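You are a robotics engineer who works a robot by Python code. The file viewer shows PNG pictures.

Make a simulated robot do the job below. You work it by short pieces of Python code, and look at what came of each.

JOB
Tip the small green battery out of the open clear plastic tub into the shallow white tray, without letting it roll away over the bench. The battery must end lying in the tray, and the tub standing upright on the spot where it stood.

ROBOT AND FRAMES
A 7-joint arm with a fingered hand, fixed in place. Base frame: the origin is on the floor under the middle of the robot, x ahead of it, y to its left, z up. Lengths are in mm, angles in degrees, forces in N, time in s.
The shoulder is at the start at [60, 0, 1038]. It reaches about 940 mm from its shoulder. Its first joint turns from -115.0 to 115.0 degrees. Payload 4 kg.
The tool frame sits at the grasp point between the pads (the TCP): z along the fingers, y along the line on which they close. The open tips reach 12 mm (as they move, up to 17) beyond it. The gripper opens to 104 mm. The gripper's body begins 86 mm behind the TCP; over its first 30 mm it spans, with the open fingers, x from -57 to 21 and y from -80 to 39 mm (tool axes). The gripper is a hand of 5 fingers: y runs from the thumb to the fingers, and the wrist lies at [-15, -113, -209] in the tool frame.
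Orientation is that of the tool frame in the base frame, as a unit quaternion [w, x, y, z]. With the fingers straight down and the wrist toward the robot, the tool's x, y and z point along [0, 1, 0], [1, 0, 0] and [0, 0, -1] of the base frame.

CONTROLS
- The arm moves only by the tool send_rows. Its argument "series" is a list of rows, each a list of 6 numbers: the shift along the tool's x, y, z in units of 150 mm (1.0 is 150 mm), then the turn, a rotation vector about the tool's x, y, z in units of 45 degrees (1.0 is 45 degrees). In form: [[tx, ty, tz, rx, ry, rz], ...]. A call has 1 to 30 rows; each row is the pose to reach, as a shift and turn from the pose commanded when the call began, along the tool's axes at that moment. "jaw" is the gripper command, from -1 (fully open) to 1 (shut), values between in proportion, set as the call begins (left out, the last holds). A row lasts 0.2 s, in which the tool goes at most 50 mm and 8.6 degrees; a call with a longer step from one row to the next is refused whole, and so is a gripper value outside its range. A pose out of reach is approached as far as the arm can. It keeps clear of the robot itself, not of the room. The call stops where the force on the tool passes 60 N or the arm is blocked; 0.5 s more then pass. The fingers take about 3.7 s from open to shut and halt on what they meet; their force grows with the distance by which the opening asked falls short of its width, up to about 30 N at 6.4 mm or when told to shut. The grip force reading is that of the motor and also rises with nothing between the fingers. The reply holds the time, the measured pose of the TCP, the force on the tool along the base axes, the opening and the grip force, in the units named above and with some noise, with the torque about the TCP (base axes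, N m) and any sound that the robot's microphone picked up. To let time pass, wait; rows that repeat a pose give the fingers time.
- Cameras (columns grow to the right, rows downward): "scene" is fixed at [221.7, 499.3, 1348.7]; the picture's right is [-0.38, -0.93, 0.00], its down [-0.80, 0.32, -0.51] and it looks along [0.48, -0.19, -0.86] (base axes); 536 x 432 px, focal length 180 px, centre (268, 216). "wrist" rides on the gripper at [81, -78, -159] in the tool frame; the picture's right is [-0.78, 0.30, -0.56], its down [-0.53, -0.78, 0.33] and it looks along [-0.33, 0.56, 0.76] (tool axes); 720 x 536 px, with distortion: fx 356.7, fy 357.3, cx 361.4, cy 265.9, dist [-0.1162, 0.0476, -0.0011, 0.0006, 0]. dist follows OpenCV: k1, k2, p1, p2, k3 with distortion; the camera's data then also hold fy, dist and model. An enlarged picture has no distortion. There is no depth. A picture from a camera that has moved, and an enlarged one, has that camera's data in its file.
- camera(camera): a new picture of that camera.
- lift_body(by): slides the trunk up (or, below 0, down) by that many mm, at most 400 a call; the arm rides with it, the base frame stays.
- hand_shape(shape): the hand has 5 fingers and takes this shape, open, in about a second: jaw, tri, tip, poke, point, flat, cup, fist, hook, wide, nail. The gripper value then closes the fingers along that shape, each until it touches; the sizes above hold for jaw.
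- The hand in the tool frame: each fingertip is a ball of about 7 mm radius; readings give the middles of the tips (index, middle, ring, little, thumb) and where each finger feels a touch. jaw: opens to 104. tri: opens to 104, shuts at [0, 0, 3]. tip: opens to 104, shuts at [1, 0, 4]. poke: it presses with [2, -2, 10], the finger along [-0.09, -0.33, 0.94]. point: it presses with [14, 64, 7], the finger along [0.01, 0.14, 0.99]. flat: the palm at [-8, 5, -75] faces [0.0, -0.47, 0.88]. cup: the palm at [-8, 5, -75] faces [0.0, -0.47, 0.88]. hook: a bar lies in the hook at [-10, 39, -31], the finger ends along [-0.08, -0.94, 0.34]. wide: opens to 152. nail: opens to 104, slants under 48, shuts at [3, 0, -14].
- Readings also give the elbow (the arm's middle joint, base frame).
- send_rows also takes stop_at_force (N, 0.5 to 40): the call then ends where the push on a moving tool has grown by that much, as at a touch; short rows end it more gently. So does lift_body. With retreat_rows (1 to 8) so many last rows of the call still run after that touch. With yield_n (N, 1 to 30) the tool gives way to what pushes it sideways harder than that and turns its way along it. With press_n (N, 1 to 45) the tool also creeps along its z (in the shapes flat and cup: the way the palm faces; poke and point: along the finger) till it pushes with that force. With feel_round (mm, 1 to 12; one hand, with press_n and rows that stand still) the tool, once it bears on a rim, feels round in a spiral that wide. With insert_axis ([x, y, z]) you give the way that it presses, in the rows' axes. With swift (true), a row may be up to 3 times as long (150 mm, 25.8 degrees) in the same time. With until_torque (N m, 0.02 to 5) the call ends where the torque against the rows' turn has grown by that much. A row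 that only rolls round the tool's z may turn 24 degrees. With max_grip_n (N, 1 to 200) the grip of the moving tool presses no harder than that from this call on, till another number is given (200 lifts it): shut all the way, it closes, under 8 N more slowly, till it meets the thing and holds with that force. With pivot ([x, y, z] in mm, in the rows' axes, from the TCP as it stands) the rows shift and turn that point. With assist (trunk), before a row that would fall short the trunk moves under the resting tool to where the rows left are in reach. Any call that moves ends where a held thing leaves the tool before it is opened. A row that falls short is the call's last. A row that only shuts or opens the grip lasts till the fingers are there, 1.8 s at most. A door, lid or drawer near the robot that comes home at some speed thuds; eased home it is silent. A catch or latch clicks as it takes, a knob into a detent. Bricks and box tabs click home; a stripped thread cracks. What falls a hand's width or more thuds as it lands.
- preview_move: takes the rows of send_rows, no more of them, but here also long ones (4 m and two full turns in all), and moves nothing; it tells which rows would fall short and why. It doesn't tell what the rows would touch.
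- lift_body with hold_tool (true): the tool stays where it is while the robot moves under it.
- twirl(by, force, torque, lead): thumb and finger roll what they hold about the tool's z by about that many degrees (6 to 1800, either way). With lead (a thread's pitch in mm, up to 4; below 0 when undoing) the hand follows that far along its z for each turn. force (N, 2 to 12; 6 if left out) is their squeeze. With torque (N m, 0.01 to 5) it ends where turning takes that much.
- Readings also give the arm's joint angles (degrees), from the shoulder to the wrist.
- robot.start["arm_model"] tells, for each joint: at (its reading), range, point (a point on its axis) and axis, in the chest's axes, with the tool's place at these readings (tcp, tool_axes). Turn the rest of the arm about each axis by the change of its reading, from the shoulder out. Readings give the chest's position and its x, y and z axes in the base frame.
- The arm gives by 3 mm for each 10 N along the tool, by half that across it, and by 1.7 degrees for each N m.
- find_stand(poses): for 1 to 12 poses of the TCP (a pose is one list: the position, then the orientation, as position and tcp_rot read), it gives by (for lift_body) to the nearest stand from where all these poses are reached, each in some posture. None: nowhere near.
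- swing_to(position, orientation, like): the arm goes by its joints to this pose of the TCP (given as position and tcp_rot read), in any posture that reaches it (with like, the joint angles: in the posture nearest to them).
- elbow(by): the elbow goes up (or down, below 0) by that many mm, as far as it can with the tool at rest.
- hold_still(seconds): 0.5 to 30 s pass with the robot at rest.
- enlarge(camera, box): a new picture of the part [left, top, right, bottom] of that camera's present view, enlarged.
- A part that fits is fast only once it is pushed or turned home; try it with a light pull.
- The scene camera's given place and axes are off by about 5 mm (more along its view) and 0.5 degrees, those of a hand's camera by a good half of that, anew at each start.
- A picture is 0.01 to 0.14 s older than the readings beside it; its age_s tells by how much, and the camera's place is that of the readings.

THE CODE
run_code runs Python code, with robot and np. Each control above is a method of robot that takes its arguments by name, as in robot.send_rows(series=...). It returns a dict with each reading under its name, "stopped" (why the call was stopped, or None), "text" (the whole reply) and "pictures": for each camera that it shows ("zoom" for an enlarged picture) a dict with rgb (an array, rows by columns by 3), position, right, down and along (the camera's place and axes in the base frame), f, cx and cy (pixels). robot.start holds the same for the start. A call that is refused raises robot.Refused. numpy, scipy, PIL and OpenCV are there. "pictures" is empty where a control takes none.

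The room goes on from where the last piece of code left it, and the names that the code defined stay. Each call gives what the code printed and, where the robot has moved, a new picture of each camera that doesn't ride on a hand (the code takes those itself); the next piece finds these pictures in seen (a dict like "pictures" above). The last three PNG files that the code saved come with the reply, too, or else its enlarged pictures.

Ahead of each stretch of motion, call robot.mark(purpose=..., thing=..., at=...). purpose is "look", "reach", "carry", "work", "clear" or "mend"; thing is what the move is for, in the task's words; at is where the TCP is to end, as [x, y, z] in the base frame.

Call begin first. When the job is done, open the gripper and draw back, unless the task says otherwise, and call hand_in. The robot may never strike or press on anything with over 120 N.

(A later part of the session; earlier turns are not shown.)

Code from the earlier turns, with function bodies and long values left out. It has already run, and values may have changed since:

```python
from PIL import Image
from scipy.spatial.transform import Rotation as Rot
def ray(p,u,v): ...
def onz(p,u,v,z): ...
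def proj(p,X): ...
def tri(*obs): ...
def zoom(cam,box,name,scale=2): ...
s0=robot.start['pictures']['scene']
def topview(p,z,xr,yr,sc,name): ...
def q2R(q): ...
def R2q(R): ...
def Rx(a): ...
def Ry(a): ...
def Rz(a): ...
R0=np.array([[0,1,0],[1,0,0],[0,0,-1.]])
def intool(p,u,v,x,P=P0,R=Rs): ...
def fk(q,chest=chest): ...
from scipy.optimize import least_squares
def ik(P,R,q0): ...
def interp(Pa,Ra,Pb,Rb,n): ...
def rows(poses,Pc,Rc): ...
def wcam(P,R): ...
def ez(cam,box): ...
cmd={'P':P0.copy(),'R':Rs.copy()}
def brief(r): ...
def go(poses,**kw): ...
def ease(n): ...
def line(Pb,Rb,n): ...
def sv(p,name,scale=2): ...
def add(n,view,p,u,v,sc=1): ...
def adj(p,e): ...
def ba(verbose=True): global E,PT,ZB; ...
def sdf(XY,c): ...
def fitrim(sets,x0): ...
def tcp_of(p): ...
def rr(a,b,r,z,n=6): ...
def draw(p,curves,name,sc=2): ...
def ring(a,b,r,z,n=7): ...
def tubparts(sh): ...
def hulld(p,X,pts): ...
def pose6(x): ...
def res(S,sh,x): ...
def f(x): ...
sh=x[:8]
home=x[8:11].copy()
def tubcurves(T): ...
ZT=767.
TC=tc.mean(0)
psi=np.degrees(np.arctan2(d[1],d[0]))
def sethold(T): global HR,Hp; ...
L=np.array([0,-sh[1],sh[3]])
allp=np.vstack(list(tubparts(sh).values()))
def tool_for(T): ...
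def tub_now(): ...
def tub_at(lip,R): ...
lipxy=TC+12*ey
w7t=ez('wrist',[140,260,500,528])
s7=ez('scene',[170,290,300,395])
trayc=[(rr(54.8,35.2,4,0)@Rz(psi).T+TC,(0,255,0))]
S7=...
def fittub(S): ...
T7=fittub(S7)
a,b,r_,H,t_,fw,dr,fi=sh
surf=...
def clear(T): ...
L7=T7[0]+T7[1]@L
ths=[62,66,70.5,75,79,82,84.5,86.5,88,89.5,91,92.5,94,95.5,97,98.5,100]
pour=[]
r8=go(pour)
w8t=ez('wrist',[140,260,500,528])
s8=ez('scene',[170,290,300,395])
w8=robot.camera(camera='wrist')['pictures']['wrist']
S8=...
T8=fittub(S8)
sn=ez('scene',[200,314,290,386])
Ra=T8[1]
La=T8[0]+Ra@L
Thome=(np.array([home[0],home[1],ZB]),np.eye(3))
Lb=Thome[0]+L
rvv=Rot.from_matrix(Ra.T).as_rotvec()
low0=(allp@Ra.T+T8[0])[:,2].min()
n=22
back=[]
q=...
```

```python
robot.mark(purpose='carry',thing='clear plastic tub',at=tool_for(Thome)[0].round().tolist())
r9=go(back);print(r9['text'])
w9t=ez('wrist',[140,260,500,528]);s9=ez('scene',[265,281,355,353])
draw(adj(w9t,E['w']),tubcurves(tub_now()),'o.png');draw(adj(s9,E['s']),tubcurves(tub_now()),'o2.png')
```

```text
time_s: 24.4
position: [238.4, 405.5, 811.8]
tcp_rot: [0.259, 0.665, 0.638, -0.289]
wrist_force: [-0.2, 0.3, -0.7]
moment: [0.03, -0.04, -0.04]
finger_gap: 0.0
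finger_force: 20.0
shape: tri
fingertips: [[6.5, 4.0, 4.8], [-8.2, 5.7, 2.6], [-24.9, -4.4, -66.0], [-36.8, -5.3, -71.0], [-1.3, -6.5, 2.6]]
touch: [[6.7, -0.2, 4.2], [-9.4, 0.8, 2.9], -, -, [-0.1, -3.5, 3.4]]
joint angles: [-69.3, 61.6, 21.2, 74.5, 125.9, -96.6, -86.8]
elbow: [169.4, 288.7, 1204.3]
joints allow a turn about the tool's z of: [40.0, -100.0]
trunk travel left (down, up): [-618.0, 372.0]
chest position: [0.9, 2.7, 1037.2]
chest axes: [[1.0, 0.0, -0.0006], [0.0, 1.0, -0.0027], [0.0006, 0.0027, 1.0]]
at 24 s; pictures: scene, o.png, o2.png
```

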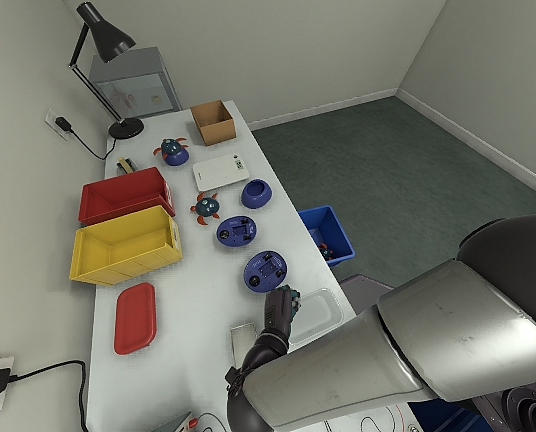

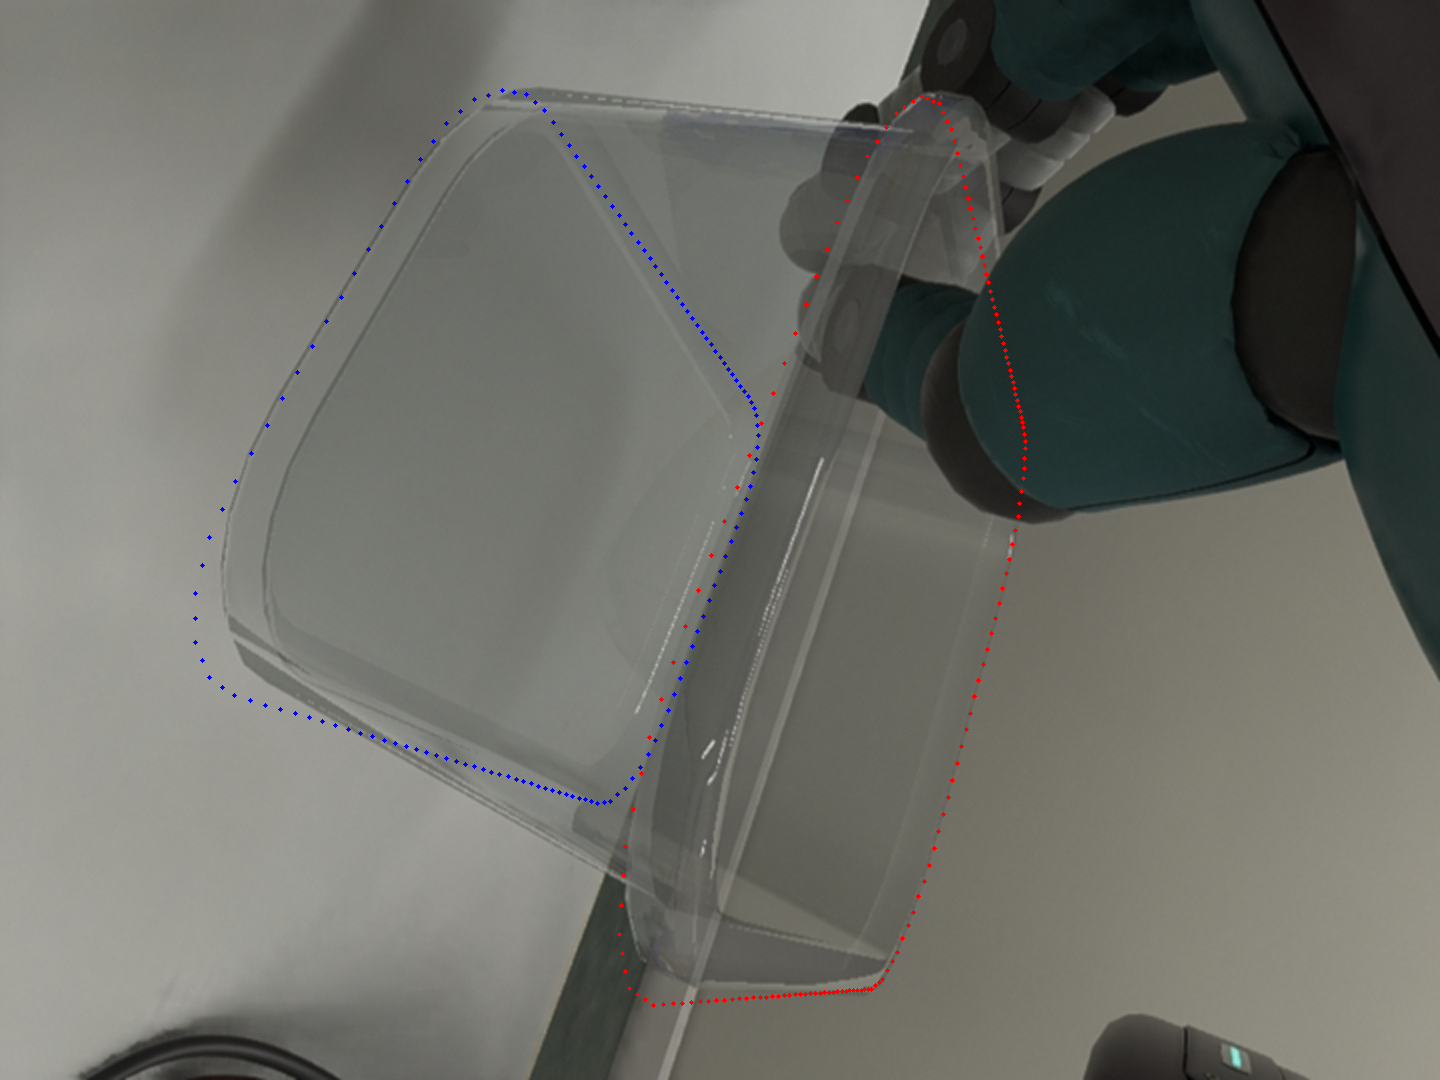

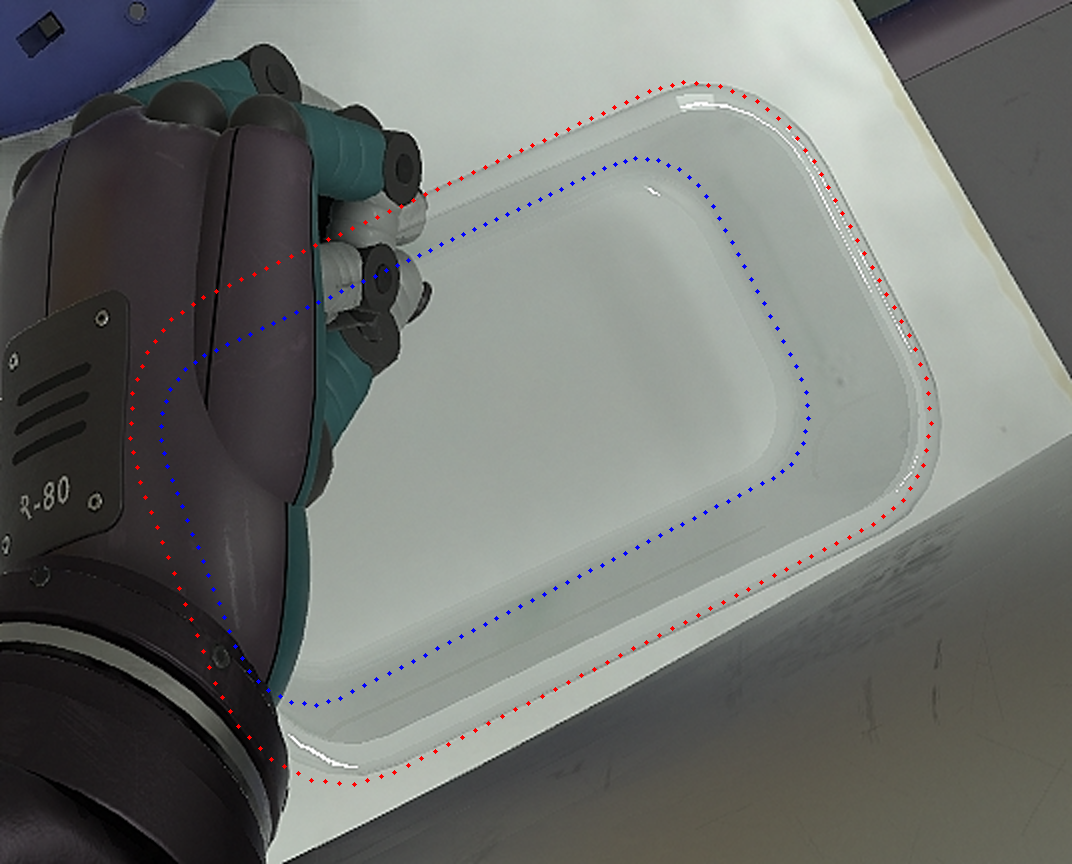

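```python
S9=[(adj(w9t,E['w']),'f',[(930,93),(970,98),(895,120),(855,185),(765,430),(670,690),(635,810),(626,900),(642,955),(695,988),(870,991),(905,935),(955,770),(1014,550),(999,190)]),
    (adj(w9t,E['w']),'b',[(800,117),(520,87),(455,125),(395,205),(325,330),(252,455),(222,565),(226,620),(243,663),(560,848)]),
    (adj(s9,E['s']),'f',[(440,188),(550,142),(675,90),(720,85),(770,103),(808,137),(870,255),(930,372),(941,425),(932,472),(910,513),(880,538),(650,646),(390,769),(335,773),(295,759)])]
T9=fittub(S9);sethold(T9)
Pd,Rd=tool_for(Thome);print(Pd,cmd['P'],Rot.from_matrix(Rd@cmd['R'].T).as_rotvec(degrees=True),ik(Pd,Rd,np.array(r9['joint angles'])),wcam(Pd,Rd)['position'])
```

```text
[198.7 390.7 769.    0.    0.    0. ] [199.6 389.8 772.7   0.    0.    0. ] 1.51
lip model [198.7 309.3 828.7] lip fit [199.6 308.4 832.4]
in hand [ 15.6 -36.4  40.3] [8.  3.4 2.6]
[236.9 406.7 789.6] [237.9 405.8 811. ] [-0. -0. -0.] (array([-70. ,  65. ,  20.8,  72.3, 125.6, -96. , -86.1]), np.float64(0.0005188888475154671)) [170.7 582.5 846.4]
at 24 s; pictures: none, as the robot has not moved
```

```python
def fittub(S,T0=None):
    P,R=T0 or tub_now();x0=np.r_[P,Rot.from_matrix(R).as_rotvec(degrees=True)]
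    o=least_squares(lambda x:res(S,sh,x-100+x0),np.full(6,100.),diff_step=1e-4);x=o.x-100+x0;print(x0,x,np.sqrt(np.mean(o.fun**2)).round(2));return pose6(x)
T9=fittub(S9);sethold(T9)
Pd,Rd=tool_for(Thome);print(Pd,cmd['P'],Rot.from_matrix(Rd@cmd['R'].T).as_rotvec(degrees=True),ik(Pd,Rd,np.array(r9['joint angles'])),wcam(Pd,Rd)['position'])
```

```text
[199.6 389.8 772.7   0.    0.    0. ] [199.2 390.5 770.9   1.5  -0.5  -2.1] 0.57
in hand [ 17.3 -36.8  41. ] [9.4 3.1 0.5]
[237.1 408.4 790.7] [237.9 405.8 811. ] [-1.5  0.5  2.1] (array([-70.5,  65.4,  20.8,  71.9, 124.7, -96.5, -88.3]), np.float64(0.0007714095403798079)) [164.9 583.1 843.5]
at 24 s; pictures: none, as the robot has not moved
```

```python
robot.mark(purpose='carry',thing='clear plastic tub',at=Pd.round().tolist())
down=line(Pd+[0,0,5],Rd,4)+[(Pd+[0,0,dz],Rd) for dz in (2.5,0.5,-1.0)]
r10=go(down,stop_at_force=3);print(r10['text'])
w10=ez('wrist',[140,260,500,528]);s10=ez('scene',[265,281,355,353])
draw(adj(w10,E['w']),tubcurves(Thome),'o.png');draw(adj(s10,E['s']),tubcurves(Thome),'o2.png')
```

```text
time_s: 26.1
position: [238.3, 409.3, 791.5]
tcp_rot: [0.272, 0.647, 0.649, -0.295]
wrist_force: [0.2, 0.3, 0.3]
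moment: [-0.01, -0.06, 0.03]
finger_gap: 0.0
finger_force: 20.1
shape: tri
fingertips: [[6.5, 4.0, 4.8], [-8.5, 5.0, 2.7], [-24.9, -4.4, -66.0], [-36.8, -5.3, -71.0], [-1.3, -6.5, 2.6]]
touch: [[7.3, -0.2, 4.3], [-7.7, 0.7, 2.8], -, -, [0.2, -1.9, 3.2]]
joint angles: [-70.1, 64.7, 21.1, 72.9, 124.3, -96.1, -88.1]
elbow: [167.6, 300.3, 1186.4]
joints allow a turn about the tool's z of: [40.0, -90.0]
trunk travel left (down, up): [-618.0, 372.0]
chest position: [0.8, 2.7, 1037.2]
chest axes: [[1.0, 0.0, -0.0005], [0.0, 1.0, -0.0027], [0.0005, 0.0027, 1.0]]
at 26 s; pictures: scene, o.png, o2.png
```

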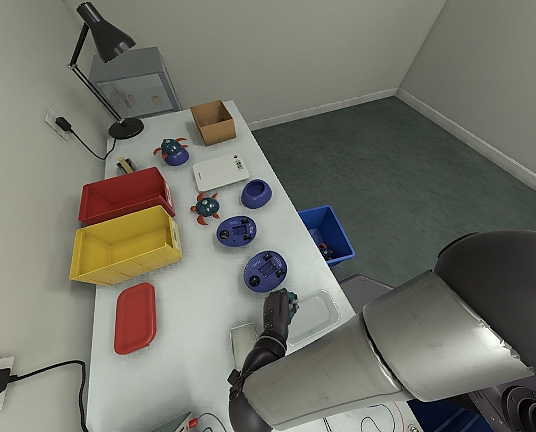

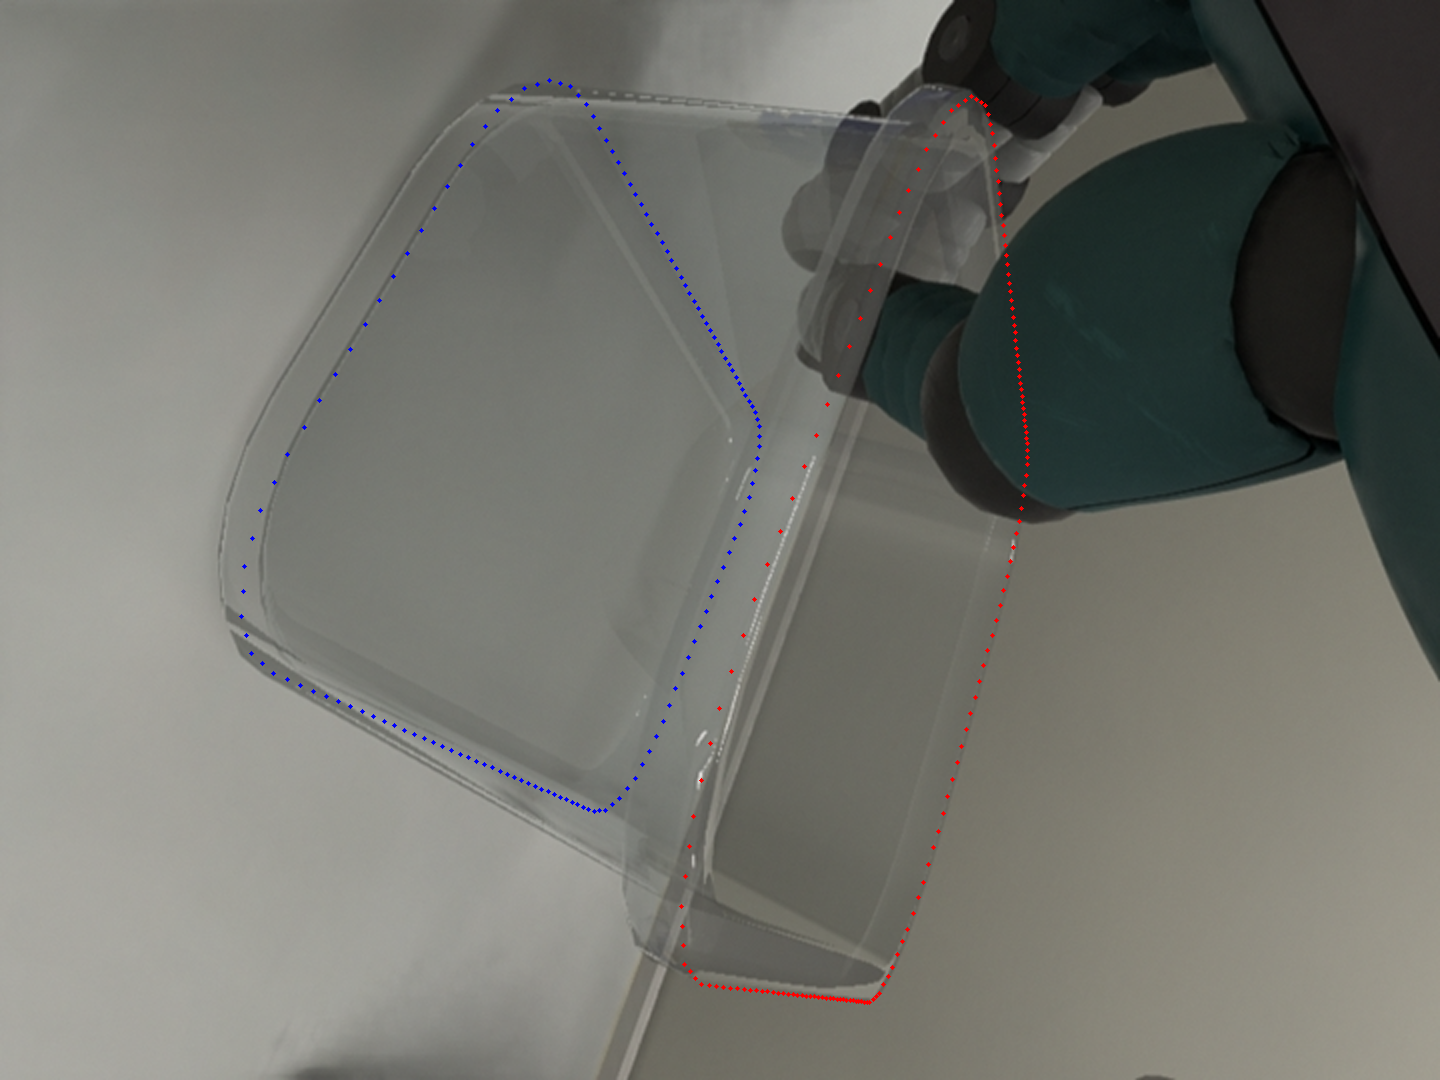

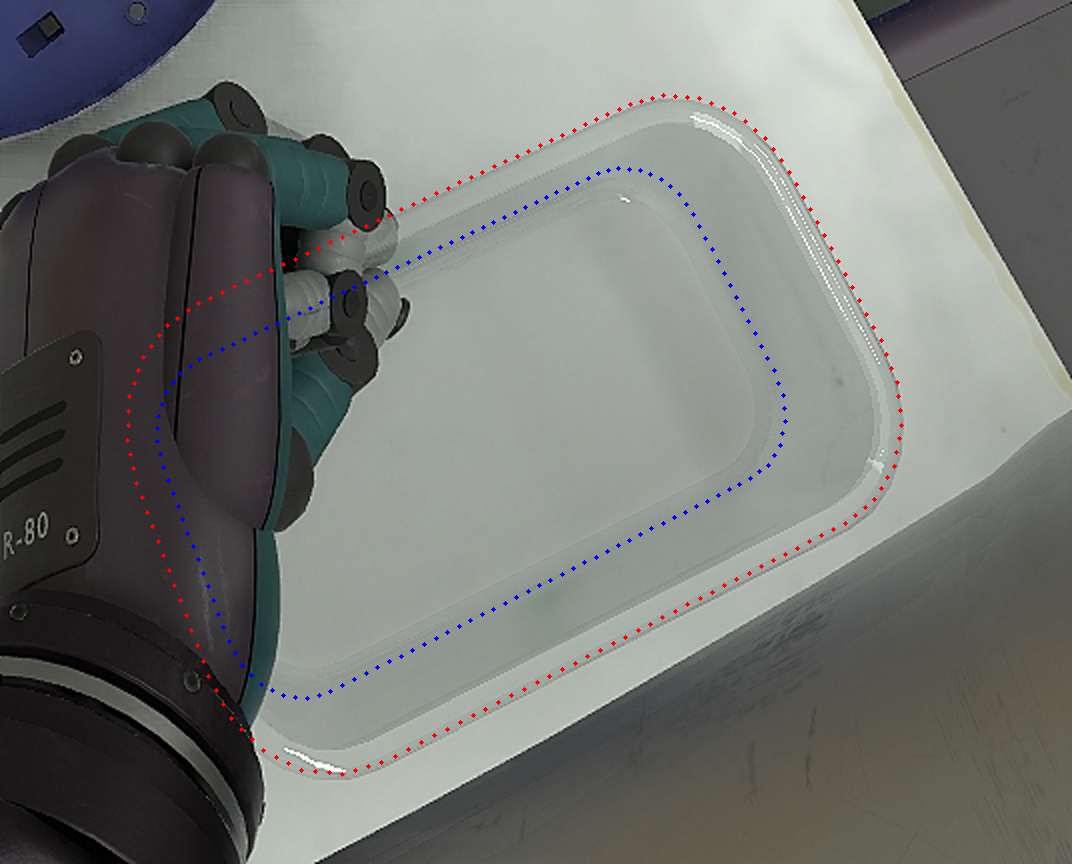

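```python
Pend=np.array([390,270,970.])
robot.mark(purpose='clear',thing='clear plastic tub',at=Pend.tolist())
r11=go([(cmd['P'],cmd['R'])],jaw=0.25);brief(r11);print(r11.get('touch'))
if r11['finger_gap']>30 and not r11['stopped']:
    r12=go(line(cmd['P']+[3,0,62],cmd['R'],5));brief(r12);print(r12.get('touch'))
    if not r12['stopped']:
        r13=go(line(Pend,Rx(-15)@R0,10),jaw=-1);print(r13['text'])
sa=ez('scene',[265,281,355,353]);sb=ez('scene',[200,314,290,386])
draw(adj(sa,E['s']),tubcurves(Thome)[:1],'o.png');draw(adj(sb,E['s']),trayc,'o2.png')
sf=robot.camera(camera='scene')['pictures']['scene']
Image.fromarray(np.hstack([s0['rgb'],sf['rgb']])).resize((1608,648),Image.LANCZOS).save('cmp.png')
```

```text
{'time_s': 27.4, 'stopped': None, 'position': [239.2, 408.5, 788.6], 'tcp_rot': [0.271, 0.647, 0.649, -0.295], 'wrist_force': [-0.1, -0.4, 0.1], 'moment': [0.03, 0.03, -0.01], 'finger_gap': 40.7, 'finger_force': 0.0, 'joint angles': [-70.1, 64.8, 21.1, 72.9, 124.2, -96.0, -88.1]}
None
{'time_s': 28.9, 'stopped': None, 'position': [240.9, 408.5, 851.0], 'tcp_rot': [0.271, 0.647, 0.649, -0.295], 'wrist_force': [0.4, 0.1, -0.9], 'moment': [0.01, -0.01, 0.0], 'finger_gap': 40.7, 'finger_force': 0.1, 'joint angles': [-69.3, 57.8, 21.8, 74.5, 125.5, -99.7, -91.8]}
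None
time_s: 31.4
position: [392.4, 270.9, 970.9]
tcp_rot: [0.089, 0.701, 0.701, -0.093]
wrist_force: [0.2, 0.4, -0.4]
moment: [0.01, 0.0, 0.02]
finger_gap: 101.8
finger_force: 0.1
shape: tri
fingertips: [[9.8, 58.3, 3.3], [-9.5, 59.3, 4.3], [-24.5, -7.1, -54.9], [-35.6, -8.2, -62.3], [-0.1, -59.6, 2.3]]
joint angles: [-36.3, 15.7, 21.1, 109.6, 126.1, -57.7, -97.8]
elbow: [137.0, 54.0, 1375.2]
joints allow a turn about the tool's z of: [120.0, -50.0]
trunk travel left (down, up): [-618.0, 372.0]
chest position: [1.4, 0.9, 1037.4]
chest axes: [[1.0, 0.0, -0.0007], [0.0, 1.0, -0.0014], [0.0007, 0.0014, 1.0]]
at 31 s; pictures: scene, o.png, o2.png, cmp.png
```

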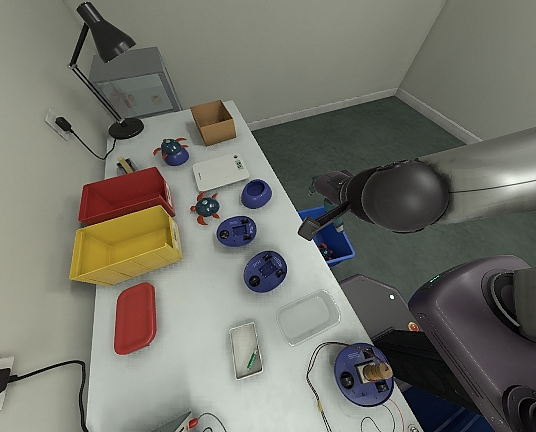

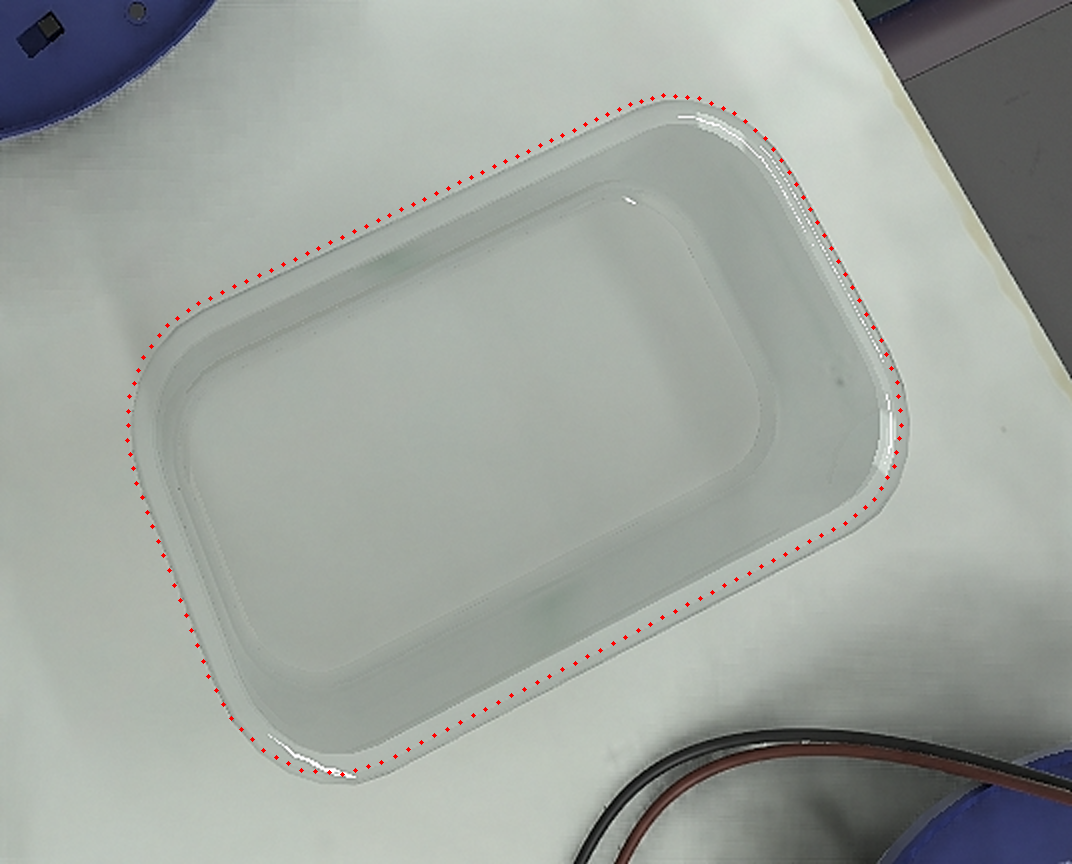

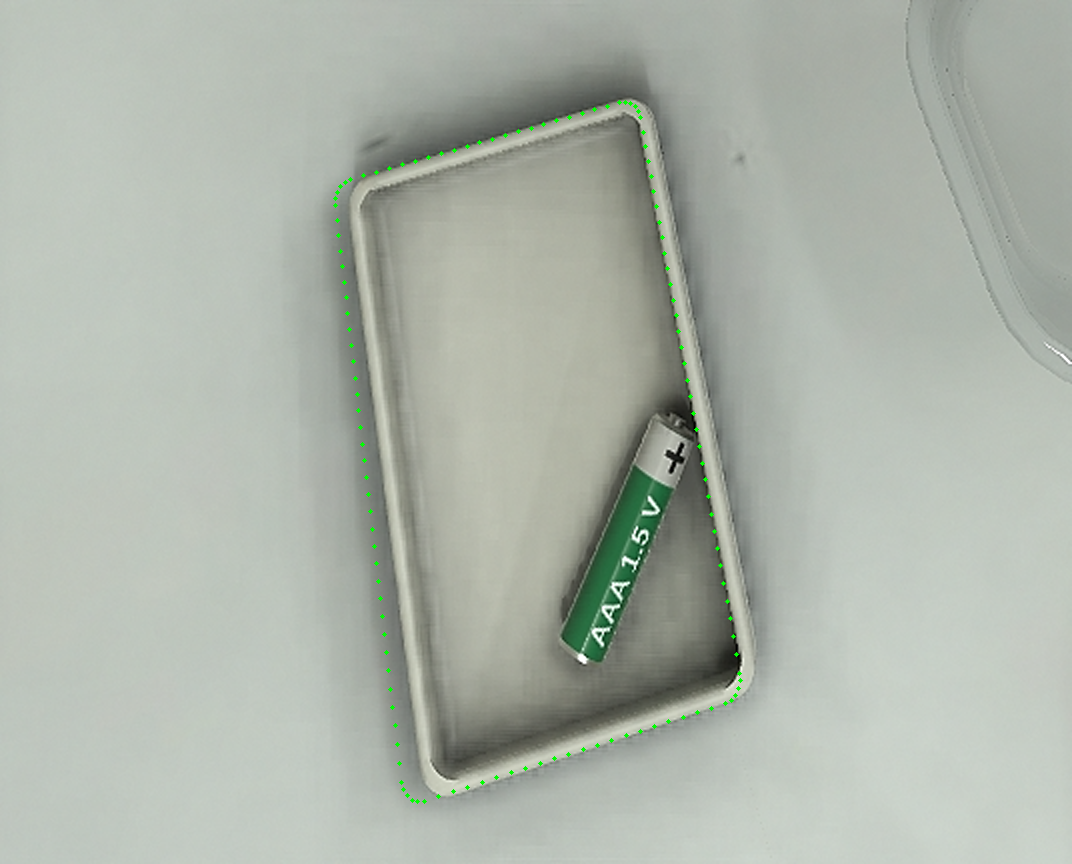

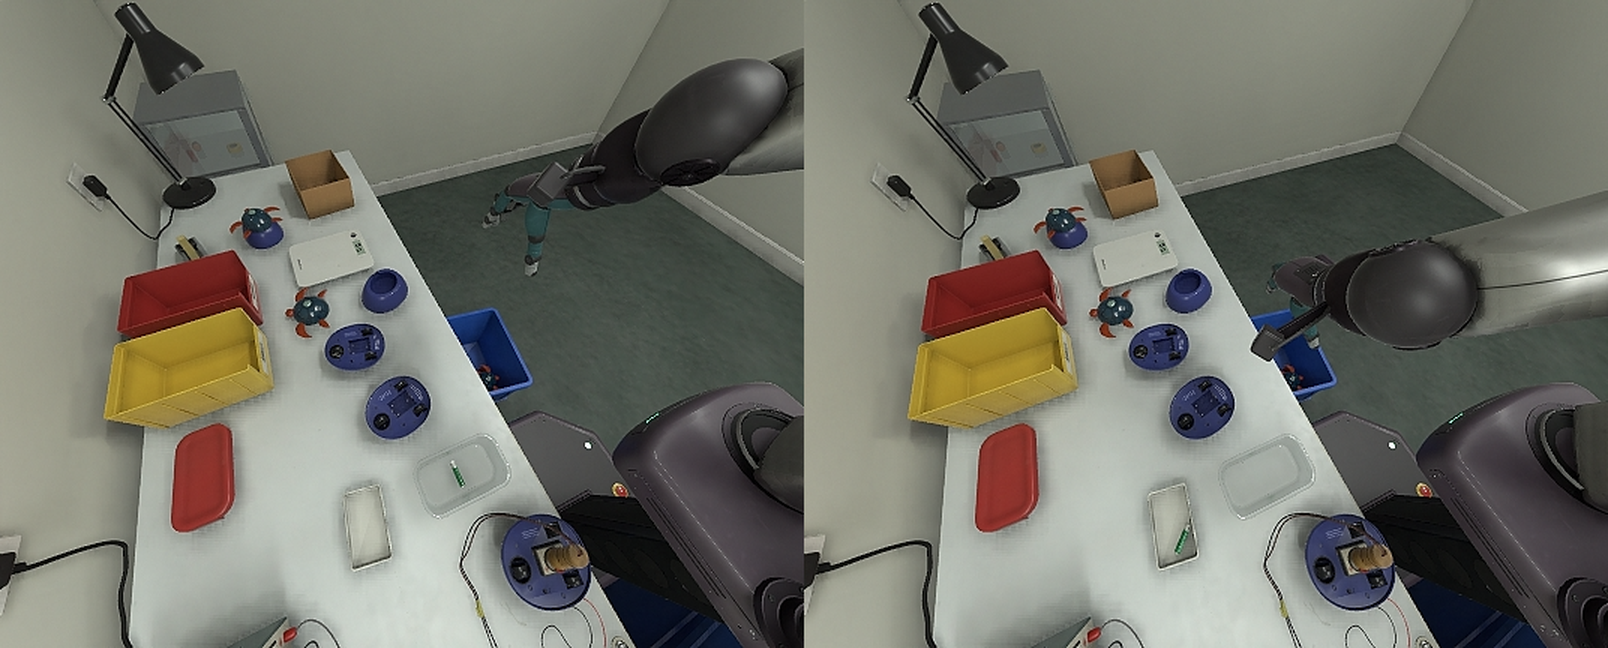

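Request:
hand_in()

```text
Handed in.
```

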